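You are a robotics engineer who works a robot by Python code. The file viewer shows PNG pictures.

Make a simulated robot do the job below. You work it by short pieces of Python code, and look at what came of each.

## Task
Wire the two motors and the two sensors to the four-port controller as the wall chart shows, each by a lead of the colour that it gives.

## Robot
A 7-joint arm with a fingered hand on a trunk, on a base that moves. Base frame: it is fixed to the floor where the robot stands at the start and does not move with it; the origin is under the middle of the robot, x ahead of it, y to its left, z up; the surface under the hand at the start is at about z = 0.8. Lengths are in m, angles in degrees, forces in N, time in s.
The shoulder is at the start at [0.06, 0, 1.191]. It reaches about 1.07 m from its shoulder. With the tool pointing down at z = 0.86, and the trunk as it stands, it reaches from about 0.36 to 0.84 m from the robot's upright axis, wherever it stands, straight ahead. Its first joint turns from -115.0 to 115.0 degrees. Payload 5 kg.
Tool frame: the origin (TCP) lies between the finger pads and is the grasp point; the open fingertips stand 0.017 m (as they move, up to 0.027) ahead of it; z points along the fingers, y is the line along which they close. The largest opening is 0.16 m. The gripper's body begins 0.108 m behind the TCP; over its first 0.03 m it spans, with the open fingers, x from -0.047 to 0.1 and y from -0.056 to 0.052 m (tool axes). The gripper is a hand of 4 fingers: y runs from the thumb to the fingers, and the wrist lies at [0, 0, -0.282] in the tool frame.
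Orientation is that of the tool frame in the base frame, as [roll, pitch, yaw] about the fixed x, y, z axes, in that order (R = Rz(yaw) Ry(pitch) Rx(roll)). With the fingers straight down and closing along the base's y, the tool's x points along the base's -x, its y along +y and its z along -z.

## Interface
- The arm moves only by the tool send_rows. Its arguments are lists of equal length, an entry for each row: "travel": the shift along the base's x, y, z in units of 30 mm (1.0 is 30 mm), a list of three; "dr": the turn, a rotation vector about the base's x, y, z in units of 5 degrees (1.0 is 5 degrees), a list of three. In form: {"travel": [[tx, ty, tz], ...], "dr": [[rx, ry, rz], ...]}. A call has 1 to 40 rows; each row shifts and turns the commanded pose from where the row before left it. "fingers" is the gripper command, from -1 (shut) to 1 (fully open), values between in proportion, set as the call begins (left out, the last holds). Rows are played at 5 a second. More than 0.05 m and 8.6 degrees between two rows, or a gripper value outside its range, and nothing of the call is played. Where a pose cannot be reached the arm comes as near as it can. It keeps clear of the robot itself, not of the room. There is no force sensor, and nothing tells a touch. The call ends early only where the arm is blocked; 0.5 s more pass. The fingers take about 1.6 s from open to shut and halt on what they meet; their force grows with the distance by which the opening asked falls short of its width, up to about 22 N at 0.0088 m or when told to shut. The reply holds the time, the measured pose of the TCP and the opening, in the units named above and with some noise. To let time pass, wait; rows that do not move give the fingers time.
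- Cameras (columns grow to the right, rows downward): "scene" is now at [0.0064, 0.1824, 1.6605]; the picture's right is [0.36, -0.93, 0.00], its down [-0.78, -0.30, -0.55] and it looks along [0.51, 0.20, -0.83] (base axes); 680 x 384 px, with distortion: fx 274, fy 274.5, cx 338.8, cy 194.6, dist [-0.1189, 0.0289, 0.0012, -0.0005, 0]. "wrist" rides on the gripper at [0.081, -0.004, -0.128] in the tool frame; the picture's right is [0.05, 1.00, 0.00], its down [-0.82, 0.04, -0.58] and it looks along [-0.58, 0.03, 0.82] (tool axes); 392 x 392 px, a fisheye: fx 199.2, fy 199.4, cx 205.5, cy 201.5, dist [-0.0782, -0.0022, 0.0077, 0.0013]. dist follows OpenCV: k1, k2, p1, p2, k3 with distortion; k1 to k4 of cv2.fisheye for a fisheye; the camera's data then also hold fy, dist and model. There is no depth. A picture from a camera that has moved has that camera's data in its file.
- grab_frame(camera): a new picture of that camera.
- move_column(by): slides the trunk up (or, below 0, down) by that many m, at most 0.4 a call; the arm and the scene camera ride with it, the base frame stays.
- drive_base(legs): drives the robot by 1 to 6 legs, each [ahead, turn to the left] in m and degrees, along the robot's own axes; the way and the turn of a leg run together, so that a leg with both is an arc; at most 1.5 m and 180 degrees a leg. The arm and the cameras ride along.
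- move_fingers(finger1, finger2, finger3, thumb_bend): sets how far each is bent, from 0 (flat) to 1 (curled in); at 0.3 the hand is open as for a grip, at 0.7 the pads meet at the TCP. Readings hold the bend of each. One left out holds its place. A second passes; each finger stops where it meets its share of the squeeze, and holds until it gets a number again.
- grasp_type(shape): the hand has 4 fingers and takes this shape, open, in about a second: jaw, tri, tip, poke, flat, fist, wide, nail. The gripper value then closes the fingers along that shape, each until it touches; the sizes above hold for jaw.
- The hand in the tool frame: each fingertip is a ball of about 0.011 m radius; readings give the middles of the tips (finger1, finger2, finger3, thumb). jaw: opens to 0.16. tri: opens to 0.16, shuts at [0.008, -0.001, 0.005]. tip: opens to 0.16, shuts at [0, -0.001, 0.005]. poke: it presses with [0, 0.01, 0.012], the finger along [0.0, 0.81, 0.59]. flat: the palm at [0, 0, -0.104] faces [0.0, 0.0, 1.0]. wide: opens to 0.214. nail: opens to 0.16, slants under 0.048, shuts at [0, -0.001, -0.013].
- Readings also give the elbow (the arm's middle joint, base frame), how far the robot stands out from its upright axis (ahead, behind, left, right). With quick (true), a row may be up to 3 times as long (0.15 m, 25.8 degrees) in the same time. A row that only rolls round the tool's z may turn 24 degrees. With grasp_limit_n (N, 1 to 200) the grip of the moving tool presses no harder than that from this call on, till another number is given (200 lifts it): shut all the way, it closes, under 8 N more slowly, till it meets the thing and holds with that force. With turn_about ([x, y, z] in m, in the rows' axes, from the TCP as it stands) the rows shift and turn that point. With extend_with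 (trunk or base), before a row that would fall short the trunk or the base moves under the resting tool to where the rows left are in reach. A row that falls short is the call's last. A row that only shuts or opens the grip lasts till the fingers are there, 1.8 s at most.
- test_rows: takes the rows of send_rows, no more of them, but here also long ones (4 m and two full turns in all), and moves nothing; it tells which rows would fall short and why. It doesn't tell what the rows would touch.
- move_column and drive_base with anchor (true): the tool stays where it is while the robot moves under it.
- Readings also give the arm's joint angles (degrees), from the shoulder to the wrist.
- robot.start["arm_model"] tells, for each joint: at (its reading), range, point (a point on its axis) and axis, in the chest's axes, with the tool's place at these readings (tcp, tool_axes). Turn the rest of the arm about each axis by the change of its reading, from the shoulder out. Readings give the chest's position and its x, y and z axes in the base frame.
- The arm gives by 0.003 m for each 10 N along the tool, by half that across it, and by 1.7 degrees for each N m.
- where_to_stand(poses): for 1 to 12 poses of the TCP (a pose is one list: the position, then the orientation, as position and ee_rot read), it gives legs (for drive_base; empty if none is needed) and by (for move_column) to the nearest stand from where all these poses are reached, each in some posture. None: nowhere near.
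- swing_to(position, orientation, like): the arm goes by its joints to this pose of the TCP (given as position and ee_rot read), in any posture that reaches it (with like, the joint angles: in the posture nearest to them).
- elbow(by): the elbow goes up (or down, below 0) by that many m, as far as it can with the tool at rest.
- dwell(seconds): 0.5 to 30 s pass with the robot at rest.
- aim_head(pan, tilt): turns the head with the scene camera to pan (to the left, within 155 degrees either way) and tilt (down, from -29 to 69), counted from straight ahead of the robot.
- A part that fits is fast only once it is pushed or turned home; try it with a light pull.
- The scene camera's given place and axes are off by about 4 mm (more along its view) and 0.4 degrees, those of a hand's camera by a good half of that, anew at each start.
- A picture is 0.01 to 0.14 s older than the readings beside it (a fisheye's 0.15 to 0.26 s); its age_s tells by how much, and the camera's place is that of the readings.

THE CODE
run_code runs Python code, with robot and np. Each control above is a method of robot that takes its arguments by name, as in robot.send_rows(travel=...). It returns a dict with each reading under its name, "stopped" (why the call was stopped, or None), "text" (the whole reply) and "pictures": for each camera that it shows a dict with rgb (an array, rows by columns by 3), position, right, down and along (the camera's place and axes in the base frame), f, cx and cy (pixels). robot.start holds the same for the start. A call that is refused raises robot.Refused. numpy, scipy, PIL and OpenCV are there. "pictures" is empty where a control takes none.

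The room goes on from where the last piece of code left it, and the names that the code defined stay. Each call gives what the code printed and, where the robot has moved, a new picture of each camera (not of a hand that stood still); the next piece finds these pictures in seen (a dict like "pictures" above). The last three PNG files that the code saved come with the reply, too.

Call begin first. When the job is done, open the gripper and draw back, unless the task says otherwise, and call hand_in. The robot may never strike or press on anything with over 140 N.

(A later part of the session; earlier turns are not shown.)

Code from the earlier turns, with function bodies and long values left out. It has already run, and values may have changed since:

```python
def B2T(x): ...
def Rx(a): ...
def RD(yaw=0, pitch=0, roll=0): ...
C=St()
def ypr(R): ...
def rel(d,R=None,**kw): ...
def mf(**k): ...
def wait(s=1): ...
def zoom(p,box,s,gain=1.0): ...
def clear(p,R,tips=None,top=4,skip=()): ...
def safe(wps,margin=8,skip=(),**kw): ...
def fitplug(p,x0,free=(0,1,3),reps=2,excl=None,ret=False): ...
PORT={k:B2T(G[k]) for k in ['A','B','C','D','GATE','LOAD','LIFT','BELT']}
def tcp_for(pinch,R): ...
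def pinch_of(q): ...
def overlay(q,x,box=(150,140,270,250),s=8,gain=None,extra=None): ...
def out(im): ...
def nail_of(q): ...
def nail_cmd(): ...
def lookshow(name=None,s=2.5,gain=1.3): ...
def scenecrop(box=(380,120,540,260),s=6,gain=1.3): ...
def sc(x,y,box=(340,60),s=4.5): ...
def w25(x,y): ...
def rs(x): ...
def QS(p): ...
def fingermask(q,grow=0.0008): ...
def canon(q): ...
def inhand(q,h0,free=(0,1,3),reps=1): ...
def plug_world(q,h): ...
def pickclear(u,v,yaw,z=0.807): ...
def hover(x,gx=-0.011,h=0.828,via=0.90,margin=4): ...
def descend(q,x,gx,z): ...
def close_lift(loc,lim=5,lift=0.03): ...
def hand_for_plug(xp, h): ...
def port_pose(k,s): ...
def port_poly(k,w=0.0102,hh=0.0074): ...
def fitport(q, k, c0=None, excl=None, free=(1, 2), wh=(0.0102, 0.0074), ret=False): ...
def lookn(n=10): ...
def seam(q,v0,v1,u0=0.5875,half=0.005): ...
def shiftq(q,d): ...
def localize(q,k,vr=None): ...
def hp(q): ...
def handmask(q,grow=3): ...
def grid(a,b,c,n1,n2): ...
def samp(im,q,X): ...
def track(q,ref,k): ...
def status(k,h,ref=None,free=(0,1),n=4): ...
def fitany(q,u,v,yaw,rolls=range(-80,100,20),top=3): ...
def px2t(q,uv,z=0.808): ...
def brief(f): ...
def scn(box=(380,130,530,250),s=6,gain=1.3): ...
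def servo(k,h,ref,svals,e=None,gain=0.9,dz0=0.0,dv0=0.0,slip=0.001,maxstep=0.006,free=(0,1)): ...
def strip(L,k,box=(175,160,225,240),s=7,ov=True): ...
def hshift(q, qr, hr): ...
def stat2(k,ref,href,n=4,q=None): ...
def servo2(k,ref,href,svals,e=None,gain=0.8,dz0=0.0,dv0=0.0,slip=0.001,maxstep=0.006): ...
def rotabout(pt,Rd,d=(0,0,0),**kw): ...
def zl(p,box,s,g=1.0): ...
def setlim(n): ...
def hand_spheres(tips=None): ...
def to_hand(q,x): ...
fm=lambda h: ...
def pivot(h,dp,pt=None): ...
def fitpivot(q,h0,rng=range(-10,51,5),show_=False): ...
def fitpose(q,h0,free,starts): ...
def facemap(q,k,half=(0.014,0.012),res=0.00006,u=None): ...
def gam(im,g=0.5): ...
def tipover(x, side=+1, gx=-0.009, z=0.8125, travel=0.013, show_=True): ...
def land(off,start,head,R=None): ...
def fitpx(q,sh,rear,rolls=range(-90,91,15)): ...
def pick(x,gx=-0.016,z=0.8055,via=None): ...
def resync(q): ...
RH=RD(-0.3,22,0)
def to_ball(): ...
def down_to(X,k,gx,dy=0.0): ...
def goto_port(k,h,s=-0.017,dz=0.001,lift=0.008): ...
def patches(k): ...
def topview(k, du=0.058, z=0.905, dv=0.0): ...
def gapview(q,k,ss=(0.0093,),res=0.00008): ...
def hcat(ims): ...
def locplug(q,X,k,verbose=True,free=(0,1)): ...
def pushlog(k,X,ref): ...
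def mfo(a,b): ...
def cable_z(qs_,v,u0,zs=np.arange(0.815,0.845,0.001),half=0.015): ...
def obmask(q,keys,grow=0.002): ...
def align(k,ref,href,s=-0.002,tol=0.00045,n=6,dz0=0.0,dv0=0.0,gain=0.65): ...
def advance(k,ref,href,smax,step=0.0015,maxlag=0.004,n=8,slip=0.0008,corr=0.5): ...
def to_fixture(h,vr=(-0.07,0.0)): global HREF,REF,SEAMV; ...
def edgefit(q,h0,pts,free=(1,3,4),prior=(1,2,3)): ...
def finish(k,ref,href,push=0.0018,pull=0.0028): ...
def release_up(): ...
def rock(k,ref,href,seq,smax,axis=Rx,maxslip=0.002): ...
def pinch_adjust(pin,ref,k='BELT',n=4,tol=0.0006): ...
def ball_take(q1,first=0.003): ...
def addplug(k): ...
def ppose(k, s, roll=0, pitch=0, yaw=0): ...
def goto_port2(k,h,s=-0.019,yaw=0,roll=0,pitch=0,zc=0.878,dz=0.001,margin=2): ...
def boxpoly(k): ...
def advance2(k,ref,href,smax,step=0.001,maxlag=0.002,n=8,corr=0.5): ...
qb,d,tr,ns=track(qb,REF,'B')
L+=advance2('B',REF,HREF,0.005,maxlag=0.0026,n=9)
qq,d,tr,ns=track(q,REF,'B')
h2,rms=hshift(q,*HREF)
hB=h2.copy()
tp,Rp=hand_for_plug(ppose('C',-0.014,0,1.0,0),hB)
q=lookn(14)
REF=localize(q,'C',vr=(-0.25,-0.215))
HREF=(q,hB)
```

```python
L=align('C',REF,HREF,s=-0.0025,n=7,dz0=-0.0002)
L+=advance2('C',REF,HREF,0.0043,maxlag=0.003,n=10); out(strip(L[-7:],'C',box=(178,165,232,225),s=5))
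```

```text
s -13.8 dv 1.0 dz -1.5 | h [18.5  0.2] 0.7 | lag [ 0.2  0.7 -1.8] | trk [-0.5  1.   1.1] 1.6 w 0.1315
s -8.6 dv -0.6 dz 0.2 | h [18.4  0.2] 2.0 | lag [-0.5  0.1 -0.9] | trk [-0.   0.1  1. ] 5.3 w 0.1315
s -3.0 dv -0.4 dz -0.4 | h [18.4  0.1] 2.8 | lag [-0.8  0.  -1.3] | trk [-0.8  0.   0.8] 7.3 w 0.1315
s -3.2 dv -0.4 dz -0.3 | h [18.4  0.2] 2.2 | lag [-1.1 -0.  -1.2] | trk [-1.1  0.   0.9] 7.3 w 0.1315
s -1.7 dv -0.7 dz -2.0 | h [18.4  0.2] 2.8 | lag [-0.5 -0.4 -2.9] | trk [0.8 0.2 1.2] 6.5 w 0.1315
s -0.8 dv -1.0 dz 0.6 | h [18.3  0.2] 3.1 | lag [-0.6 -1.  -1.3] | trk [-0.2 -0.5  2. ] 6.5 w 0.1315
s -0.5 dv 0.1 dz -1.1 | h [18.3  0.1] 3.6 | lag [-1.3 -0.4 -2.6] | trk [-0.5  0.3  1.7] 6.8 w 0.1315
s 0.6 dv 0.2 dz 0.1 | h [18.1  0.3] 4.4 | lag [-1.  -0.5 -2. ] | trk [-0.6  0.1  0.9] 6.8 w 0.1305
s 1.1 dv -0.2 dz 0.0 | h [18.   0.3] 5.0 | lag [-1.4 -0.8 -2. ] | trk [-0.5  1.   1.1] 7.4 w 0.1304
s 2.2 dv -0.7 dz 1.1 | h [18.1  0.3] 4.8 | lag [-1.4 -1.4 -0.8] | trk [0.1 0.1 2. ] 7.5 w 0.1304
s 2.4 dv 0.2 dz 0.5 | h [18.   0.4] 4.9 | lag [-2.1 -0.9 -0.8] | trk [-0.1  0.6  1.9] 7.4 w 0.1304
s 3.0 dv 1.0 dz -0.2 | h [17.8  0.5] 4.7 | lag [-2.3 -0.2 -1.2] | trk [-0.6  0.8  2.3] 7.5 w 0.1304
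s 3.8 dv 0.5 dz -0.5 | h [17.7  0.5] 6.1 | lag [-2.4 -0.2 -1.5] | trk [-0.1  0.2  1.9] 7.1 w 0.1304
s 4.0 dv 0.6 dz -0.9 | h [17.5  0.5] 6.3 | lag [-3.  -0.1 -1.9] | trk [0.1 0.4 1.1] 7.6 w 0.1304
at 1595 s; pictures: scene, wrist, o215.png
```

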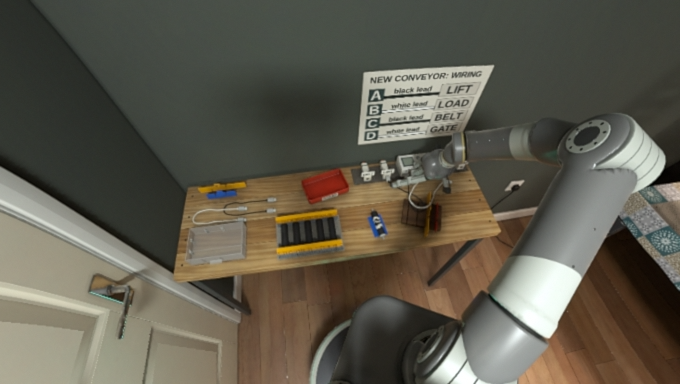

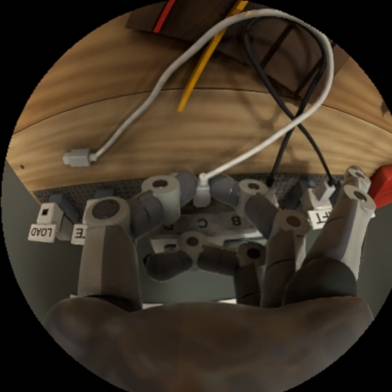

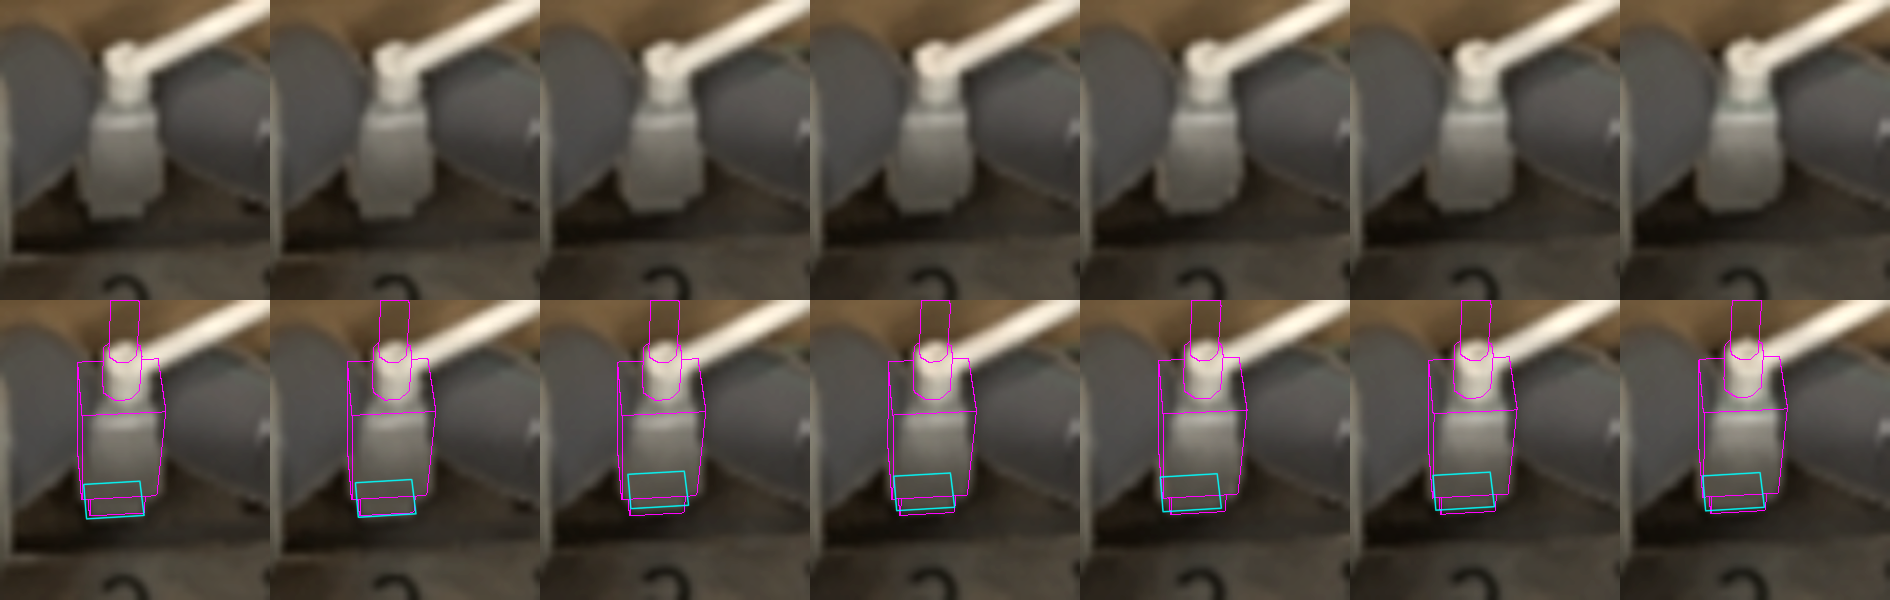

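```python
L=rock('C',REF,HREF,[(-2.5,0.0),(2.5,0.0003),(-2.5,0.0003)],0.0046)
q,h2,e=L[-1]; lag=q['hand'][0]-B2T(C.p); rel([lag[0]+0.0005,0,0],step=0.002,verbose=False); q,h2,e=stat2('C',REF,HREF)
XC=port_pose('C',e[0])
if e[0]>0.0039:
    mfo(0.645,0.645); q=lookn(10); qq,d,tr,ns=track(q,REF,'C'); print((pinch_of(qq)-XC[:3])*1e3,ypr(qq['hand'][1]))
    out(overlay(qq,XC,box=(178,165,232,228),s=12,gain=1.7,extra=[port_poly('C')]))
```

```text
s 4.0 dv 0.6 dz -0.9 | h [17.5  0.5] 6.2 | lag [-3.  -0.2 -1.9] | trk [0.1 0.4 1.1] 7.6 w 0.1304
s 4.6 dv 0.6 dz -1.8 | h [17.5  0.6] 5.5 | lag [-2.4 -0.2 -2.6] | trk [0.2 0.1 1.9] 7.3 w 0.1304
s 5.0 dv 0.1 dz -0.7 | h [17.5  0.7] 5.5 | lag [-2.2 -0.9 -1.6] | trk [-0.1  0.6  1.5] 7.1 w 0.1301
s 5.0 dv -0.3 dz -0.5 | h [17.8  0.6] 5.6 | lag [-0.8 -1.1 -1.5] | trk [-0.2  0.3  1.7] 7.2 w 0.1301
{'finger2': 0.645, 'thumb_bend': 0.645} w 0.1401 bend [0.0, 0.64, 1.0, 0.64] tips [[0.0297, 0.1263, -0.0159], [-0.0004, 0.0229, 0.0057], [-0.0299, -0.0249, -0.0532], [0.0, -0.0247, 0.0049]] 
[-17.5529  -1.1307  -1.621 ] [-0.154  19.8197  6.469 ]
at 1601 s; pictures: scene, wrist, o216.png
```

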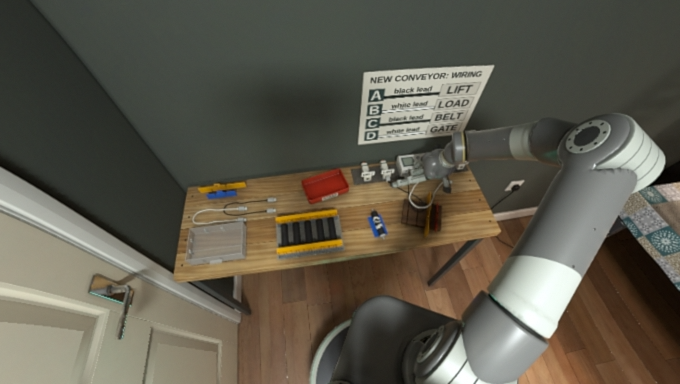

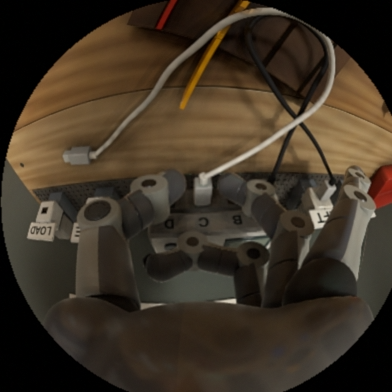

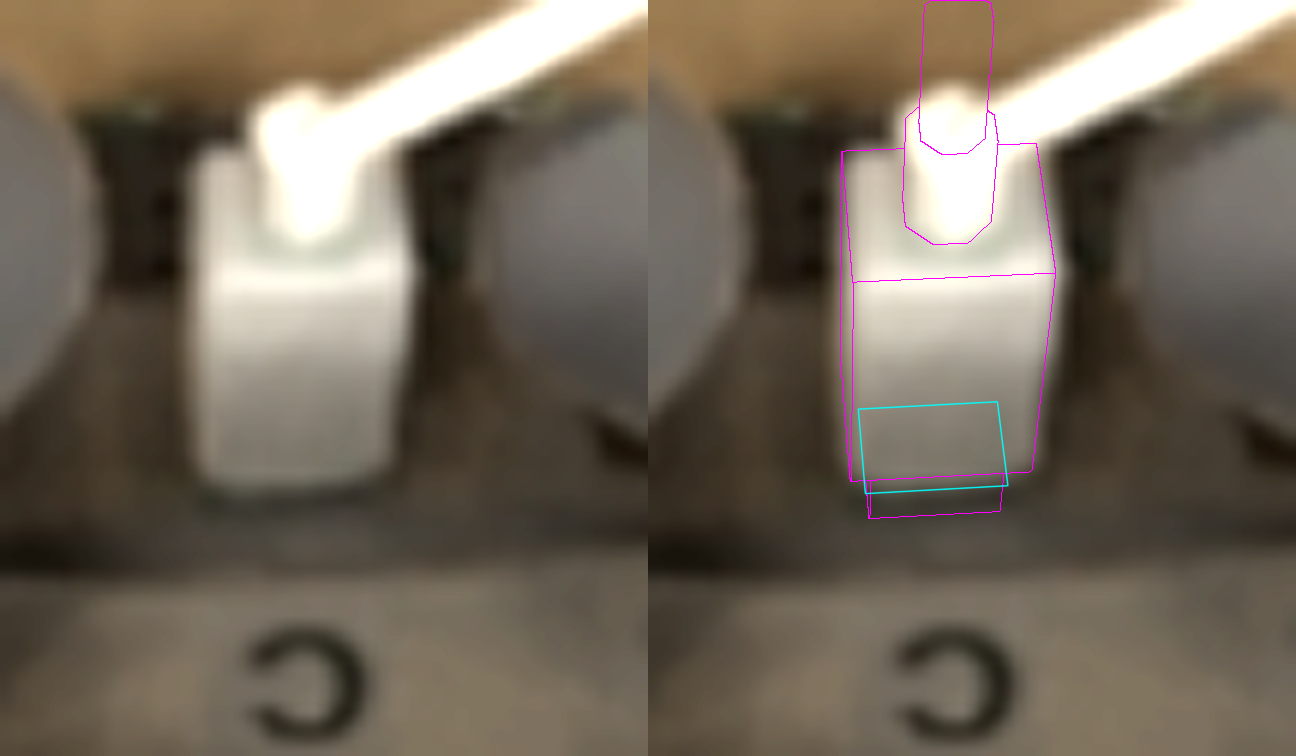

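```python
REFC=REF
resync(qq); rel([-0.004,0,0.012],step=0.004,verbose=False); rel([-0.018,0,0.045],RH,step=0.008,verbose=False,dstep=3)
q=topview('C',du=0.03)
su,sd=seam(q,-0.25,-0.215); print('seam',(0.5885-su)*1e3,sd*1e3)
q=shiftq(q,np.array([0.5885-su,0,0]))
x,rms,fv=fitplug(q,XC,free=(0,1,3),excl=fingermask(q)); print('C',(x-port_pose('C',0))[:3]*1e3,x[3],rms)
xa,rms,fv=fitplug(q,port_pose('A',0.0093),free=(0,1,3),excl=fingermask(q)); print('A',(xa-port_pose('A',0))[:3]*1e3,xa[3],rms)
out(hcat([gapview(q,'C',(0.005,)),gapview(q,'A')]))
```

```text
clear [(14.3, 'f2tip', 'ctrl'), (15.2, 'thtip', 'ctrl')]
t 1606.2 uvz [ 0.6941 -0.2494  0.9048] ypr [ 0.1 -0.3  0. ] cmd [ 0.6963 -0.2508  0.905 ] w 0.1401 J [4.2, 57.8, 27.0, 70.9, -45.7, 67.7, -112.2] stop None
seam 0.6862560254617955 0.14332468806816584
C [ 4.0562 -0.2777  0.    ] -1.9094695022768677 7.999639159074478
A [7.9251 1.9643 0.    ] 3.9263624169250995 8.947218387410269
at 1607 s; pictures: scene, wrist, o217.png
```

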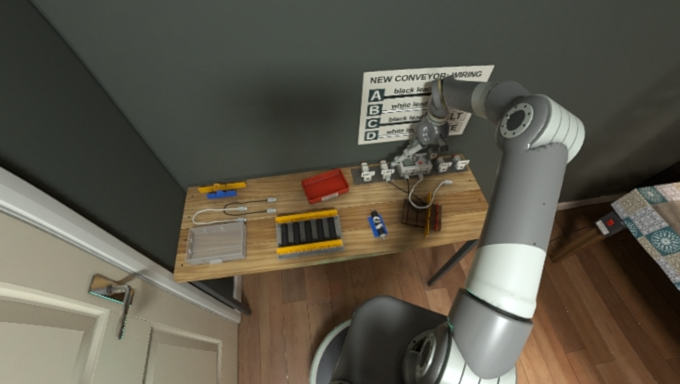

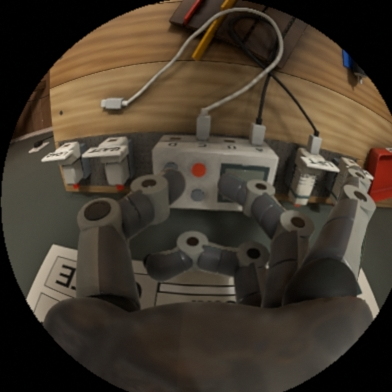

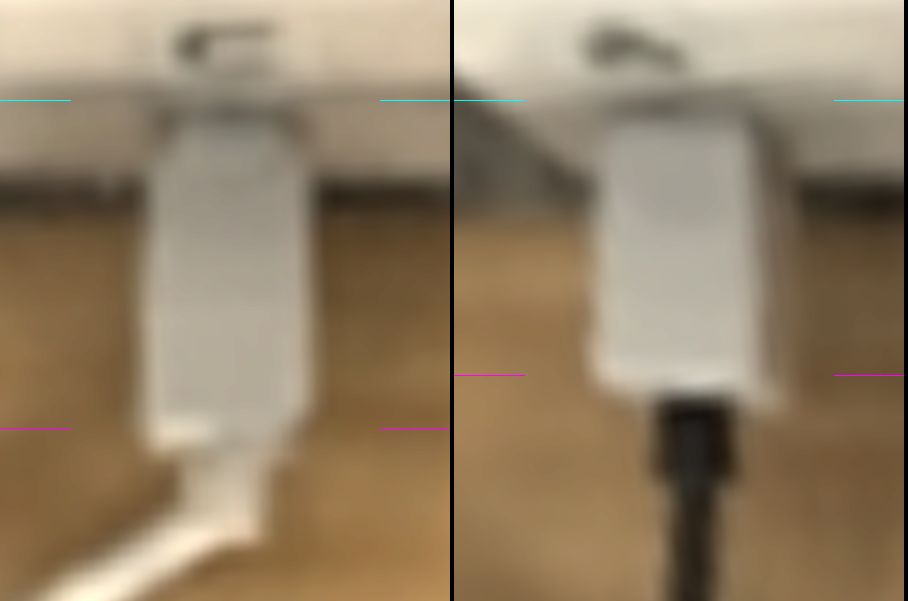

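```python
XC=np.r_[0.6733,PORT['C'][1],0.8361,-1.0,0,0]
pin=XC[:3]+[-0.025,-0.0006,0]
safe([([0.64,pin[1],0.905],RD(0,10,0),0.01),(tcp_for(pin+[-0.012,0,0.045],RH),RH,0.008),(tcp_for(pin+[-0.003,0,0.012],RH),RH,0.005)],margin=3,dstep=3)
RC=shiftq(REFC,np.array([0,0,-0.0006]))
q1=pinch_adjust(pin+[0,0,0.003],RC,k='C',n=2); q1=pinch_adjust(pin,RC,k='C',n=5,tol=0.0005)
su,sd=seam(q1,-0.25,-0.215); print('seam',(0.5885-su)*1e3,ypr(q1['hand'][1]))
out(overlay(q1,XC,box=(172,160,238,228),s=12,gain=1.7,extra=[port_poly('C')]))
```

```text
clear [(14.3, 'f2tip', 'ctrl'), (15.2, 'thtip', 'ctrl')]
t 1610.8 uvz [ 0.6445 -0.2515  0.853 ] ypr [-0.2 22.   0.1] cmd [ 0.6432 -0.2508  0.8532] w 0.1401 J [14.4, 48.8, 25.1, 104.4, -41.1, 14.5, -88.5] stop None
err [-2.3 -0.7  9.5] trk [-0.5  0.4  0.6] 6.6
err [-1.9  1.4  1. ] trk [-0.4  0.5  0.2] 6.4
err [-1.8  1.5  4. ] trk [-0.4  0.5  0.2] 6.4
err [-0.4  0.2  1. ] trk [-0.9  0.1  1. ] 6.1
err [-0.5 -0.8 -0.1] trk [-0.7  0.8  0.8] 6.0
err [ 0.8 -0.  -0.3] trk [-0.9  0.2 -0.1] 6.4
err [-0.2  0.2 -0.3] trk [-0.6  0.9  0.7] 6.2
seam -0.17286359991153244 [-0.173  22.043   0.0902]
at 1617 s; pictures: scene, wrist, o218.png
```

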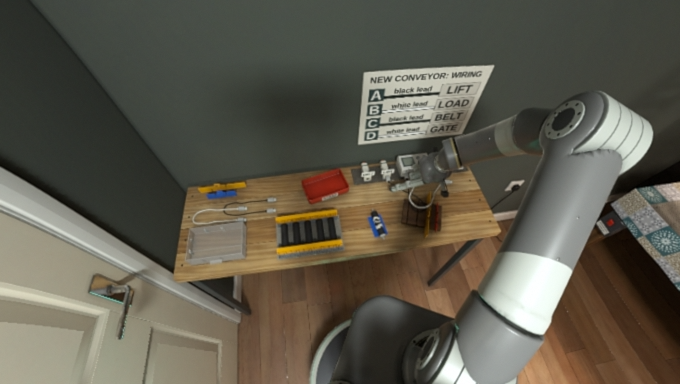

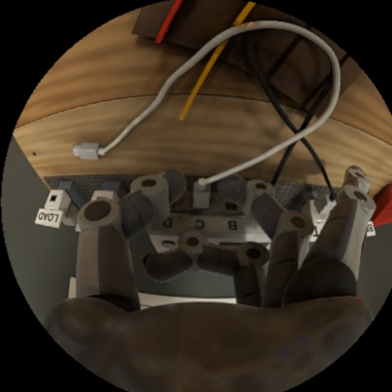

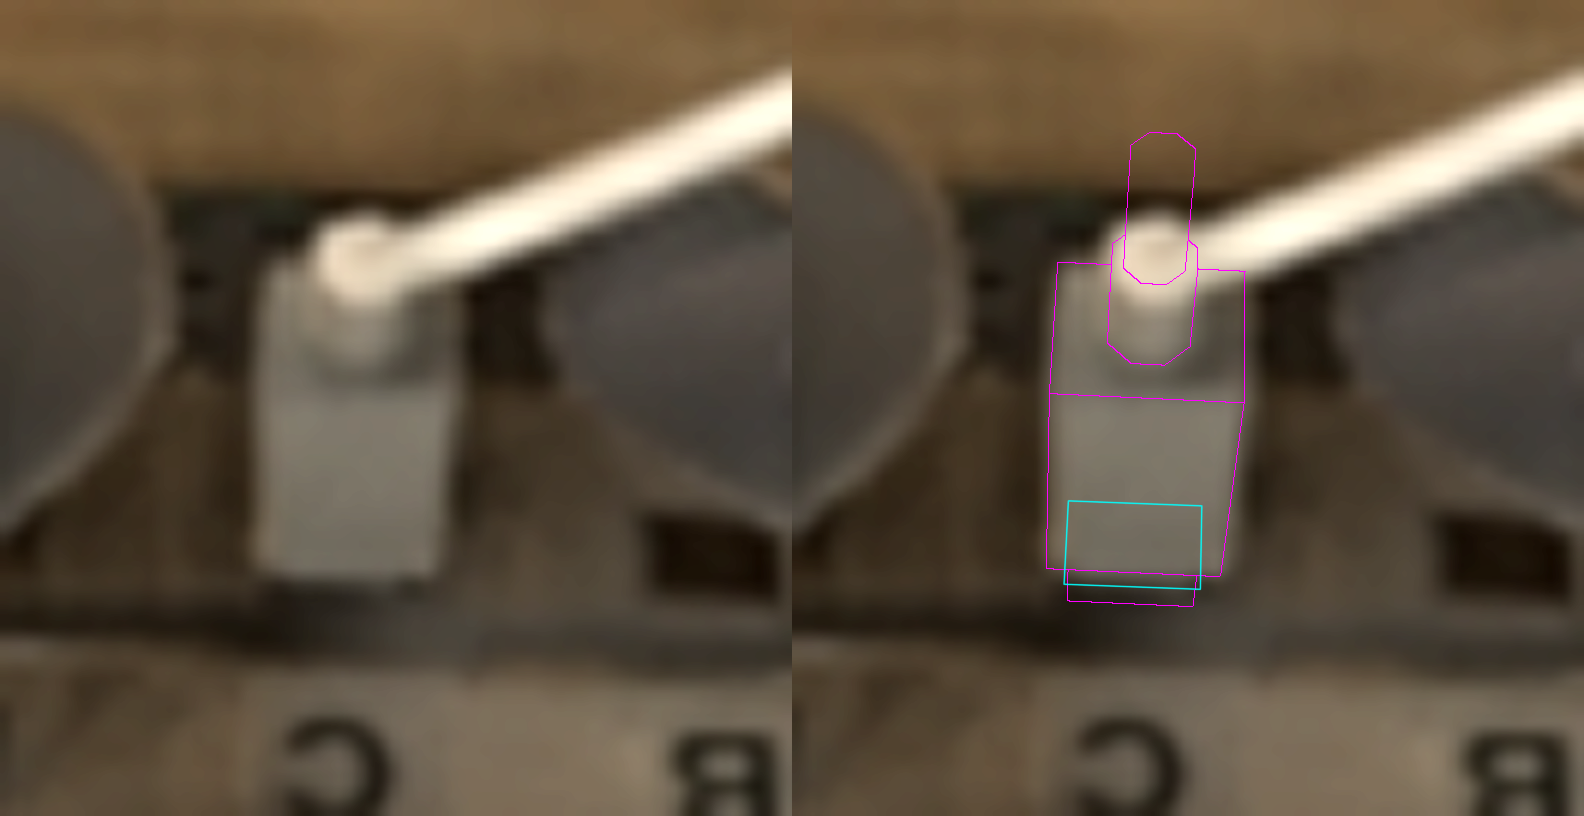

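```python
pin=XC[:3]+[-0.0244,-0.0004,-0.0009]
q1=pinch_adjust(pin,RC,k='C',n=4,tol=0.00045)
mf(finger2=0.76,thumb_bend=0.682); wait(1)
qB=lookn(10); qq,d,tr,ns=track(qB,q1,'C'); h0=to_hand(qq,XC); print('h0',fm(h0),(pinch_of(qq)-XC[:3])*1e3)
out(overlay(qq,XC,box=(172,160,238,228),s=12,gain=1.7,extra=[port_poly('C')]))
```

```text
err [-0.8  0.   0.5] trk [-0.6  0.9  0.6] 6.2
err [-0.8  0.   0.5] trk [-0.6  0.9  0.7] 6.2
err [ 0.4 -0.1  0.3] trk [-0.9  1.2  0.1] 6.3
{'finger2': 0.76, 'thumb_bend': 0.682} w 0.1332 bend [0.0, 0.7, 1.0, 0.68] tips [[0.0297, 0.1263, -0.0159], [-0.0003, 0.0129, 0.0033], [-0.0299, -0.0249, -0.0532], [-0.0003, -0.0175, 0.0049]] 
w 0.1324 bend [0.0, 0.7, 1.0, 0.68] tips [[0.0297, 0.1263, -0.0159], [-0.0003, 0.0129, 0.0033], [-0.0299, -0.0249, -0.0532], [0.0005, -0.0176, 0.0039]]
h0 [ 22.8   0.4 -14.2  -0.9 -22.   -0.4] [-24.3635  -0.8275  -0.4666]
at 1622 s; pictures: scene, wrist, o219.png
```

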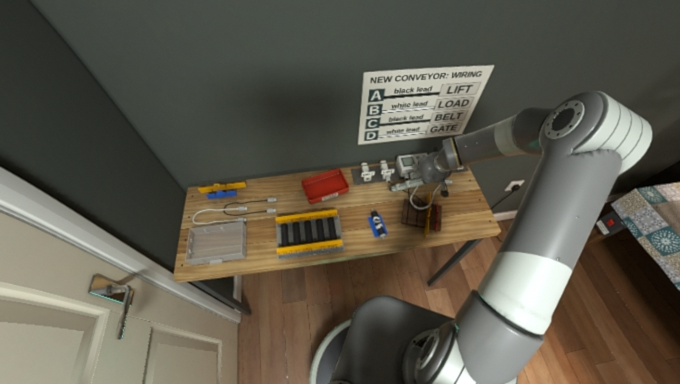

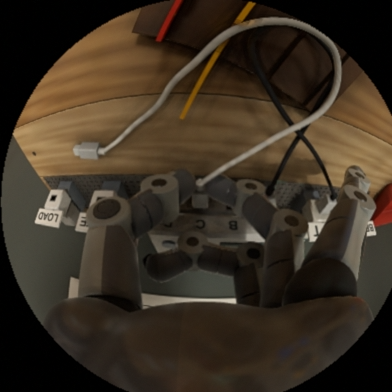

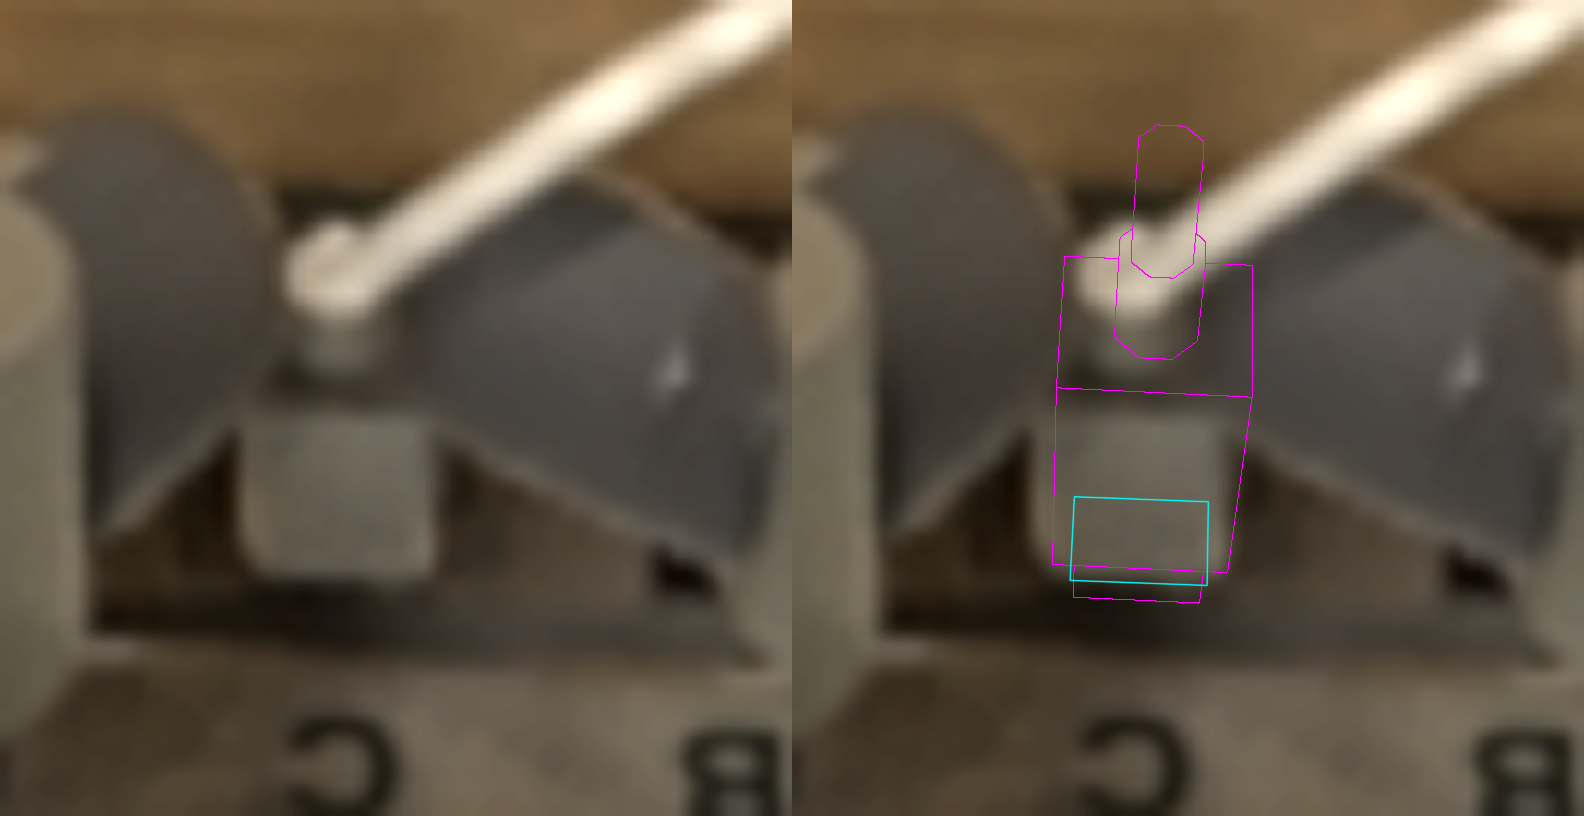

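```python
h0=np.array([0.0228,-0.0003,-0.0142,3.0,-25,0])
rel([0,0.0015,-0.001],step=0.001,verbose=False); LL=[qB]
for du in (0,0.0015,0.0015,0.002):
    if du: rel([-du,0,0],step=0.001,verbose=False)
    q=lookn(8); LL.append(q); h2,rms=hshift(q,qB,h0); qq,d,tr,ns=track(q,q1,'C')
    print('h',fm(h2)[:2],round(rms,1),'pinch',np.round((pinch_of(qq)-XC[:3])*1e3,1),'lag',np.round((qq['hand'][0]-B2T(C.p))*1e3,1),C.last['fingertips'][1::2])
    if h2[0]-h0[0]>0.0015: print('SLIP'); break
out(hcat([zoom(k,(180,168,225,218),8,2) for k in LL]))
```

```text
h [23.   0.2] 4.6 pinch [-24.7   0.8  -1.7] lag [-1.  -0.2 -0.2] [[-0.0003, 0.0129, 0.0033], [0.0005, -0.0176, 0.0039]]
h [23.6  0.6] 10.5 pinch [-26.    0.8  -2.2] lag [-0.8 -0.1 -0.7] [[-0.0003, 0.0129, 0.0033], [0.0, -0.0165, 0.0045]]
h [20.7 -0.8] 17.4 pinch [-27.8   2.2  -2.2] lag [-1.1  1.2 -0.7] [[0.0, 0.0045, -0.0001], [-0.0007, -0.0272, 0.0047]]
h [29.5  0.8] 18.1 pinch [-28.7   2.4  -2.5] lag [ 0.   1.5 -1. ] [[-0.0002, 0.0006, -0.0022], [-0.0002, -0.0263, 0.0033]]
SLIP
at 1628 s; pictures: scene, wrist, o220.png
```

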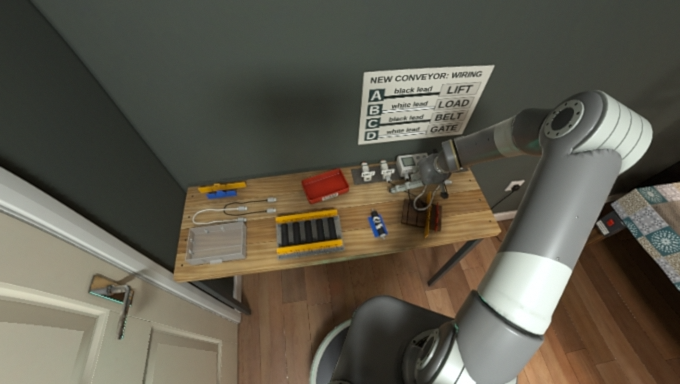

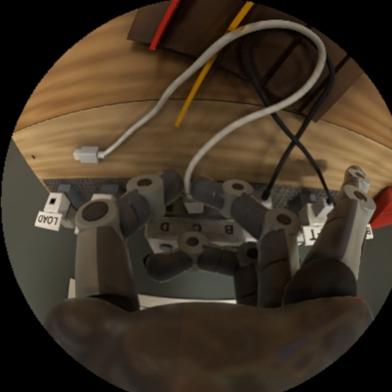

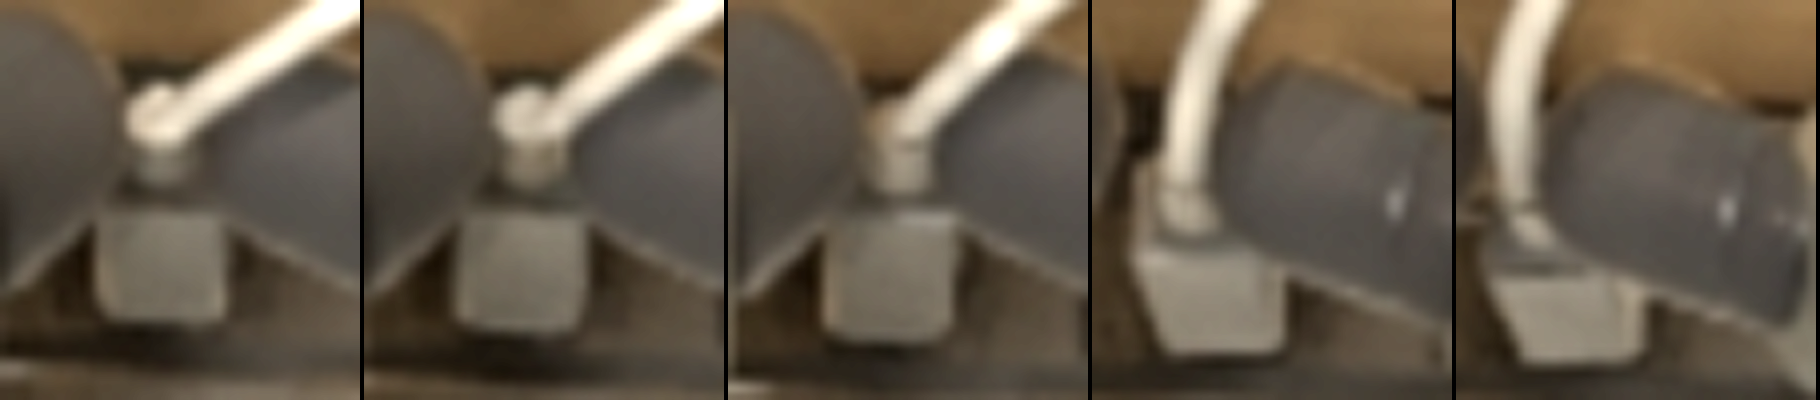

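```python
mf(finger2=0.70); q0=lookn(6); mfo(0.645,0.645); q=lookn(10); qq,d,tr,ns=track(q,q1,'C'); print((pinch_of(qq)-XC[:3])*1e3)
out(hcat([zoom(q0,(172,160,238,228),9,1.7),overlay(qq,XC,box=(172,160,238,228),s=9,gain=1.7,extra=[port_poly('C')])]))
```

```text
{'finger2': 0.7} w 0.142 bend [0.0, 0.7, 1.0, 0.63] tips [[0.0297, 0.1263, -0.0159], [-0.0001, 0.0105, 0.0059], [-0.0299, -0.0249, -0.0532], [-0.0003, -0.0272, 0.0038]] 
{'finger2': 0.645, 'thumb_bend': 0.645} w 0.1402 bend [0.0, 0.64, 1.0, 0.63] tips [[0.0297, 0.1263, -0.0159], [0.0002, 0.0224, 0.0058], [-0.0299, -0.0249, -0.0532], [0.0002, -0.0248, 0.0041]] 
{'finger2': 0.645, 'thumb_bend': 0.645} w 0.1402 bend [0.0, 0.64, 1.0, 0.64] tips [[0.0297, 0.1263, -0.0159], [0.0004, 0.0231, 0.0068], [-0.0299, -0.0249, -0.0532], [0.0002, -0.0248, 0.0041]] 
[-29.2464   0.8917  -2.2089]
at 1632 s; pictures: scene, wrist, o221.png
```

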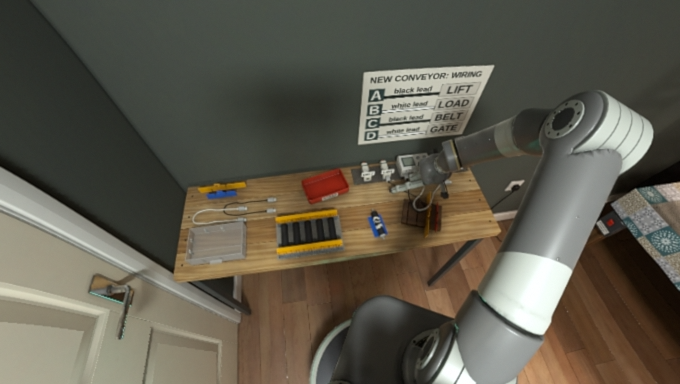

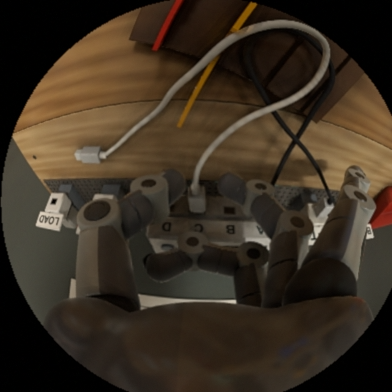

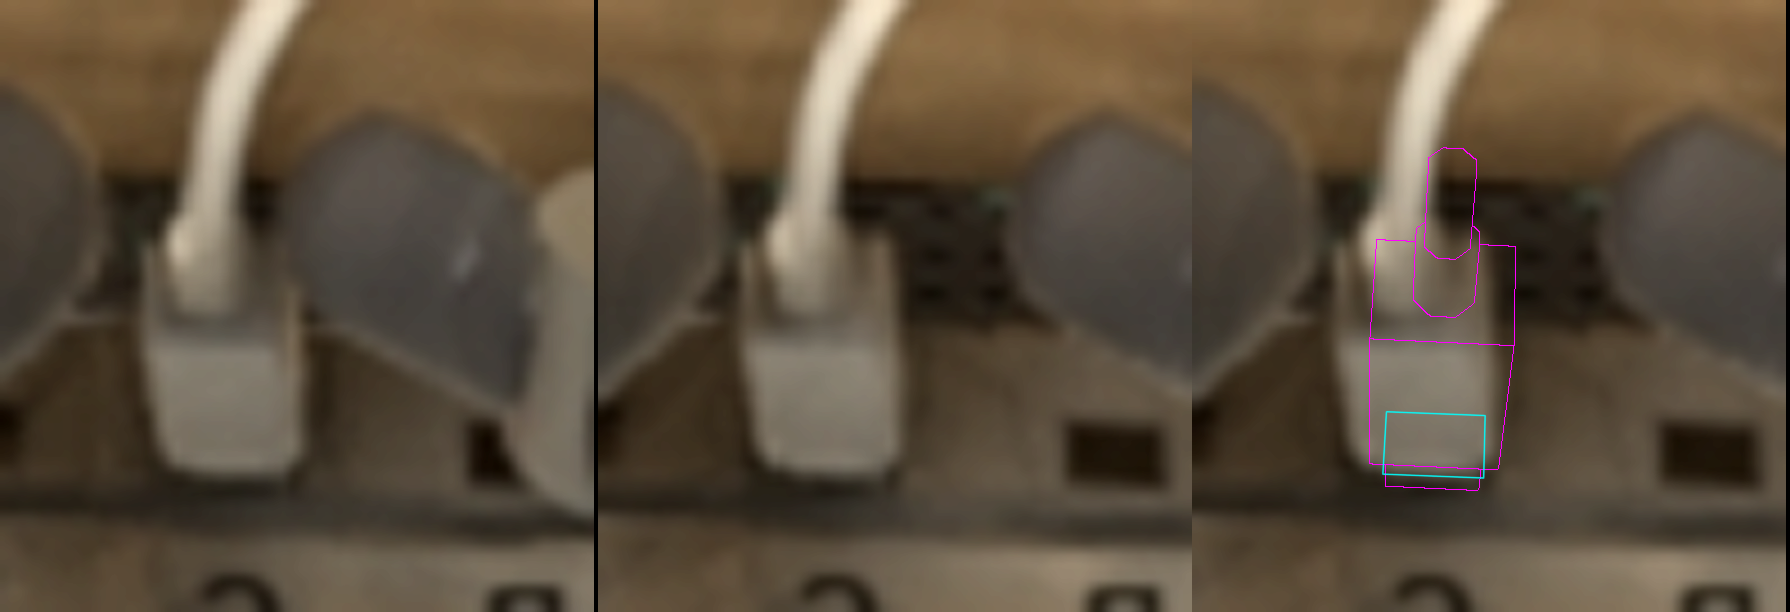

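```python
XC=np.r_[0.6739,PORT['C'][1],0.8361,0,0,0]
pin=XC[:3]+[-0.0203,-0.0008,-0.0009]
q1=pinch_adjust(pin,RC,k='C',n=5,tol=0.00045)
im0=overlay(q1,XC,box=(172,160,238,228),s=7,gain=1.7,extra=[port_poly('C')])
mf(finger2=0.76,thumb_bend=0.684); wait(1)
qB=lookn(10); qq,d,tr,ns=track(qB,q1,'C'); h0=to_hand(qq,XC); print('h0',fm(h0),(pinch_of(qq)-XC[:3])*1e3)
out(hcat([im0,overlay(qq,XC,box=(172,160,238,228),s=7,gain=1.7,extra=[port_poly('C')])]))
```

```text
err [-9.5  1.6 -1.5] trk [0.3 0.8 1.5] 8.0
err [-1.9  1.2  0.7] trk [-0.1  0.3  1.3] 8.4
err [-0.8 -0.1 -0. ] trk [-0.2  0.8  0.7] 8.2
err [ 0.3 -0.3 -0.1] trk [-1.1  1.4 -0.2] 8.1
{'finger2': 0.76, 'thumb_bend': 0.684} w 0.1317 bend [0.0, 0.69, 1.0, 0.69] tips [[0.0297, 0.1263, -0.0159], [0.0006, 0.0154, 0.0039], [-0.0299, -0.0249, -0.0532], [-0.0004, -0.016, 0.0054]] 
w 0.1315 bend [0.0, 0.69, 1.0, 0.68] tips [[0.0297, 0.1263, -0.0159], [0.0006, 0.0154, 0.0039], [-0.0299, -0.0249, -0.0532], [0.0001, -0.0159, 0.0043]]
h0 [ 19.1   1.  -12.1   0.2 -22.   -0. ] [-20.1542  -1.4437  -1.0523]
at 1639 s; pictures: scene, wrist, o222.png
```

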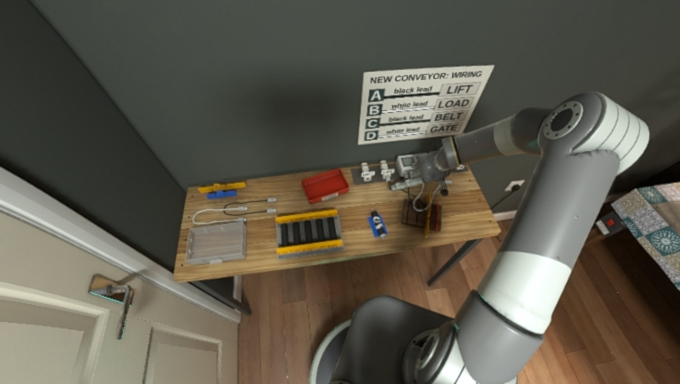

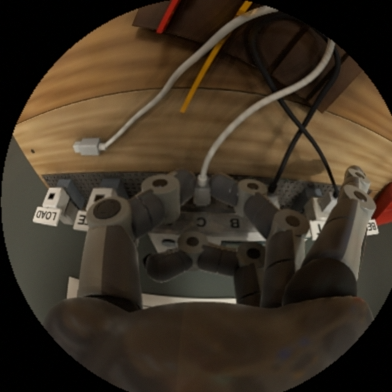

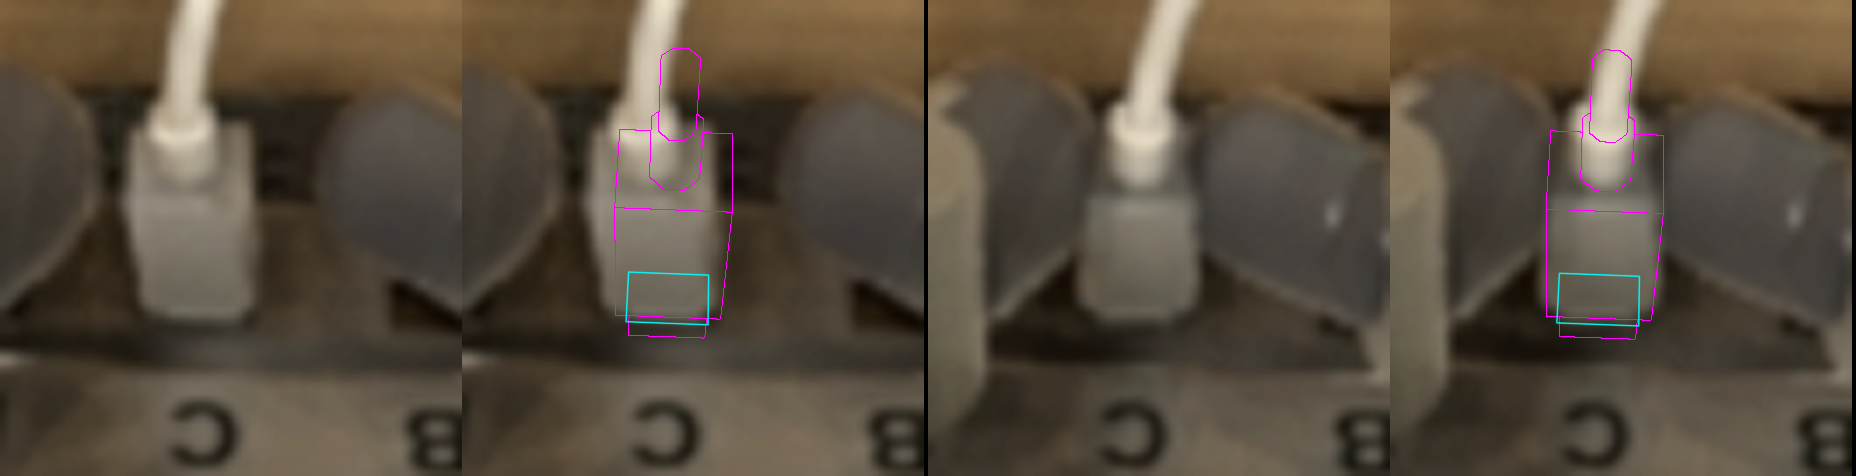

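```python
h0=np.array([0.0191,0.0007,-0.0121,0,-19.5,0]); LL=[qB]
for du in (0.0015,0.0015,0.002,0.004):
    rel([-du,0,0],step=0.001,verbose=False)
    q=lookn(8); LL.append(q); h2,rms=hshift(q,qB,h0); qq,d,tr,ns=track(q,q1,'C')
    print('h',fm(h2)[:2],round(rms,1),'pinch',np.round((pinch_of(qq)-XC[:3])*1e3,1),'lag',np.round((qq['hand'][0]-B2T(C.p))*1e3,1),C.last['fingertips'][1::2])
    if h2[0]-h0[0]>0.001: print('SLIP'); break
out(hcat([zoom(k,(180,168,225,218),8,2) for k in LL]))
```

```text
h [19.2  0.8] 2.7 pinch [-20.5  -1.3  -0.2] lag [0.7 0.  0.6] [[0.0006, 0.0154, 0.0039], [0.0001, -0.0159, 0.0043]]
h [19.2  1. ] 3.2 pinch [-23.3  -1.8  -0.2] lag [-0.6 -0.4  0.7] [[0.0006, 0.0154, 0.0039], [0.0001, -0.0159, 0.0043]]
h [19.4  1. ] 5.3 pinch [-25.1  -1.4  -0.2] lag [-0.5 -0.1  0.7] [[0.0006, 0.0154, 0.0039], [0.0001, -0.0159, 0.0043]]
h [19.1  0.9] 7.7 pinch [-29.4  -1.7  -0.8] lag [-0.7 -0.3  0. ] [[0.0006, 0.0154, 0.0039], [0.0001, -0.0159, 0.0043]]
at 1644 s; pictures: scene, wrist, o223.png
```

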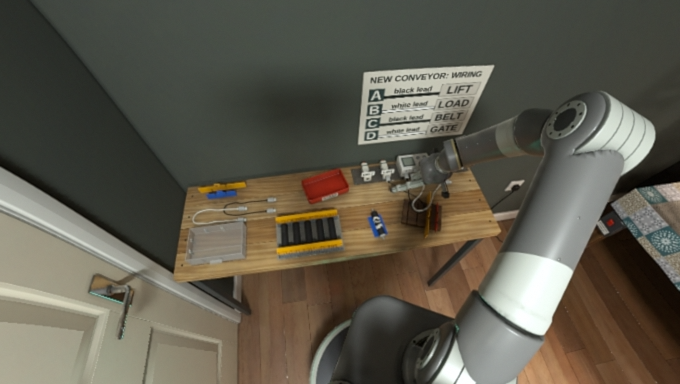

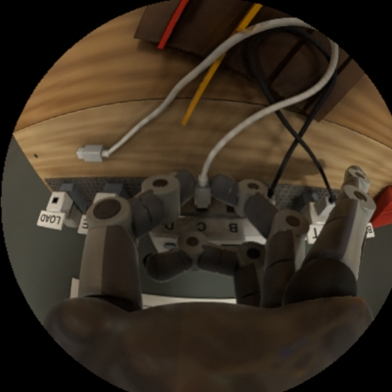

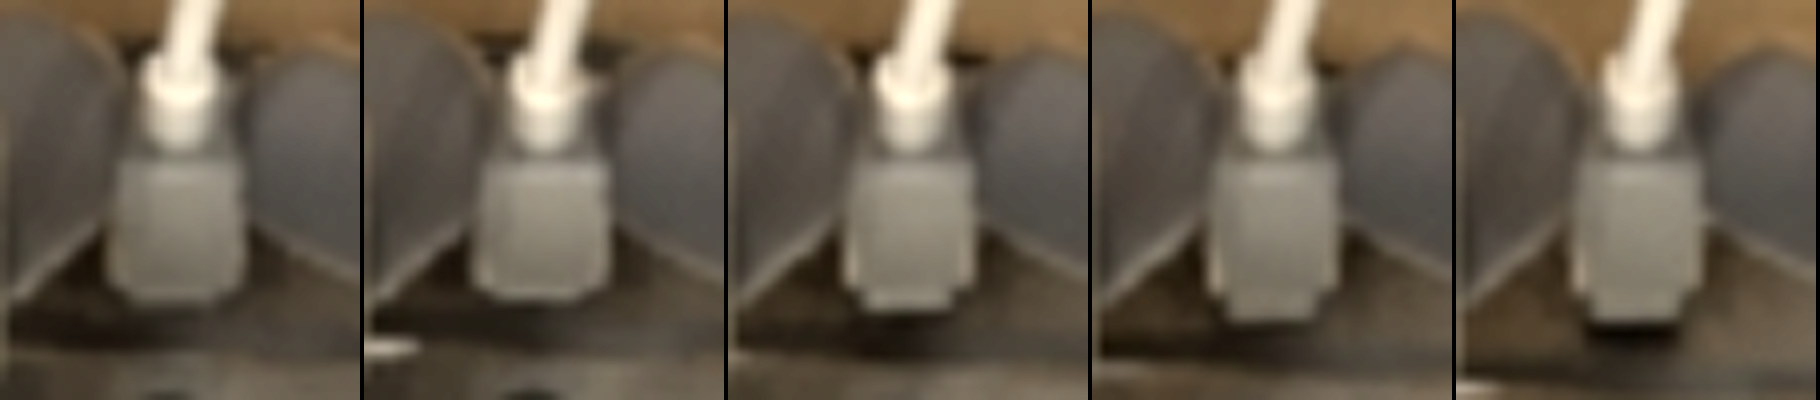

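```python
rel([-0.008,0,0.001],step=0.002,verbose=False); qc=lookn(12)
hold=np.array([0.0185,0.0002,-0.0118,0,-18.8,-6.5]); tips=C.last['fingertips']
c0=clear(*hand_for_plug(ppose('B',0.0004,0,1.5,3),hold),tips,top=2); print('contact at',c0)
hB=np.array([0.0191,0.0009,-0.0121,0,-19.3,-5])
for yaw in (5,7,9,11):
  for roll in (0,3):
   for pit in (0,4):
    print(yaw,roll,pit,[(s,clear(*hand_for_plug(ppose('B',s/1e3,roll,pit,yaw),hB),tips,top=1)[0][0]) for s in (2,3,4,5)])
out(overlay(canon(qc),hB,box=(178,165,232,228),s=12,gain=1.7))
```

```text
contact at [(1.2, 'f2', 'plugA'), (1.8, 'f2tip', 'plugA')]
5 0 0 [(2, 1.2), (3, 0.3), (4, -0.6), (5, -1.4)]
5 0 4 [(2, 1.3), (3, 0.4), (4, -0.5), (5, -1.5)]
5 3 0 [(2, 1.7), (3, 0.8), (4, 0.0), (5, -0.8)]
5 3 4 [(2, 1.7), (3, 0.8), (4, -0.1), (5, -1.0)]
7 0 0 [(2, 2.2), (3, 1.3), (4, 0.4), (5, -0.5)]
7 0 4 [(2, 2.3), (3, 1.4), (4, 0.5), (5, -0.4)]
7 3 0 [(2, 2.7), (3, 1.8), (4, 1.0), (5, 0.1)]
7 3 4 [(2, 2.7), (3, 1.8), (4, 0.9), (5, 0.0)]
9 0 0 [(2, 3.2), (3, 2.3), (4, 1.4), (5, 0.6)]
9 0 4 [(2, 3.3), (3, 2.4), (4, 1.5), (5, 0.6)]
9 3 0 [(2, 3.7), (3, 2.8), (4, 1.9), (5, 1.1)]
9 3 4 [(2, 3.7), (3, 2.8), (4, 1.9), (5, 1.1)]
11 0 0 [(2, 4.2), (3, 3.3), (4, 2.4), (5, 1.6)]
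11 0 4 [(2, 4.4), (3, 3.5), (4, 2.6), (5, 1.7)]
11 3 0 [(2, 4.7), (3, 3.8), (4, 2.9), (5, 2.1)]
11 3 4 [(2, 4.7), (3, 3.8), (4, 3.0), (5, 2.1)]
at 1646 s; pictures: scene, wrist, o224.png
```

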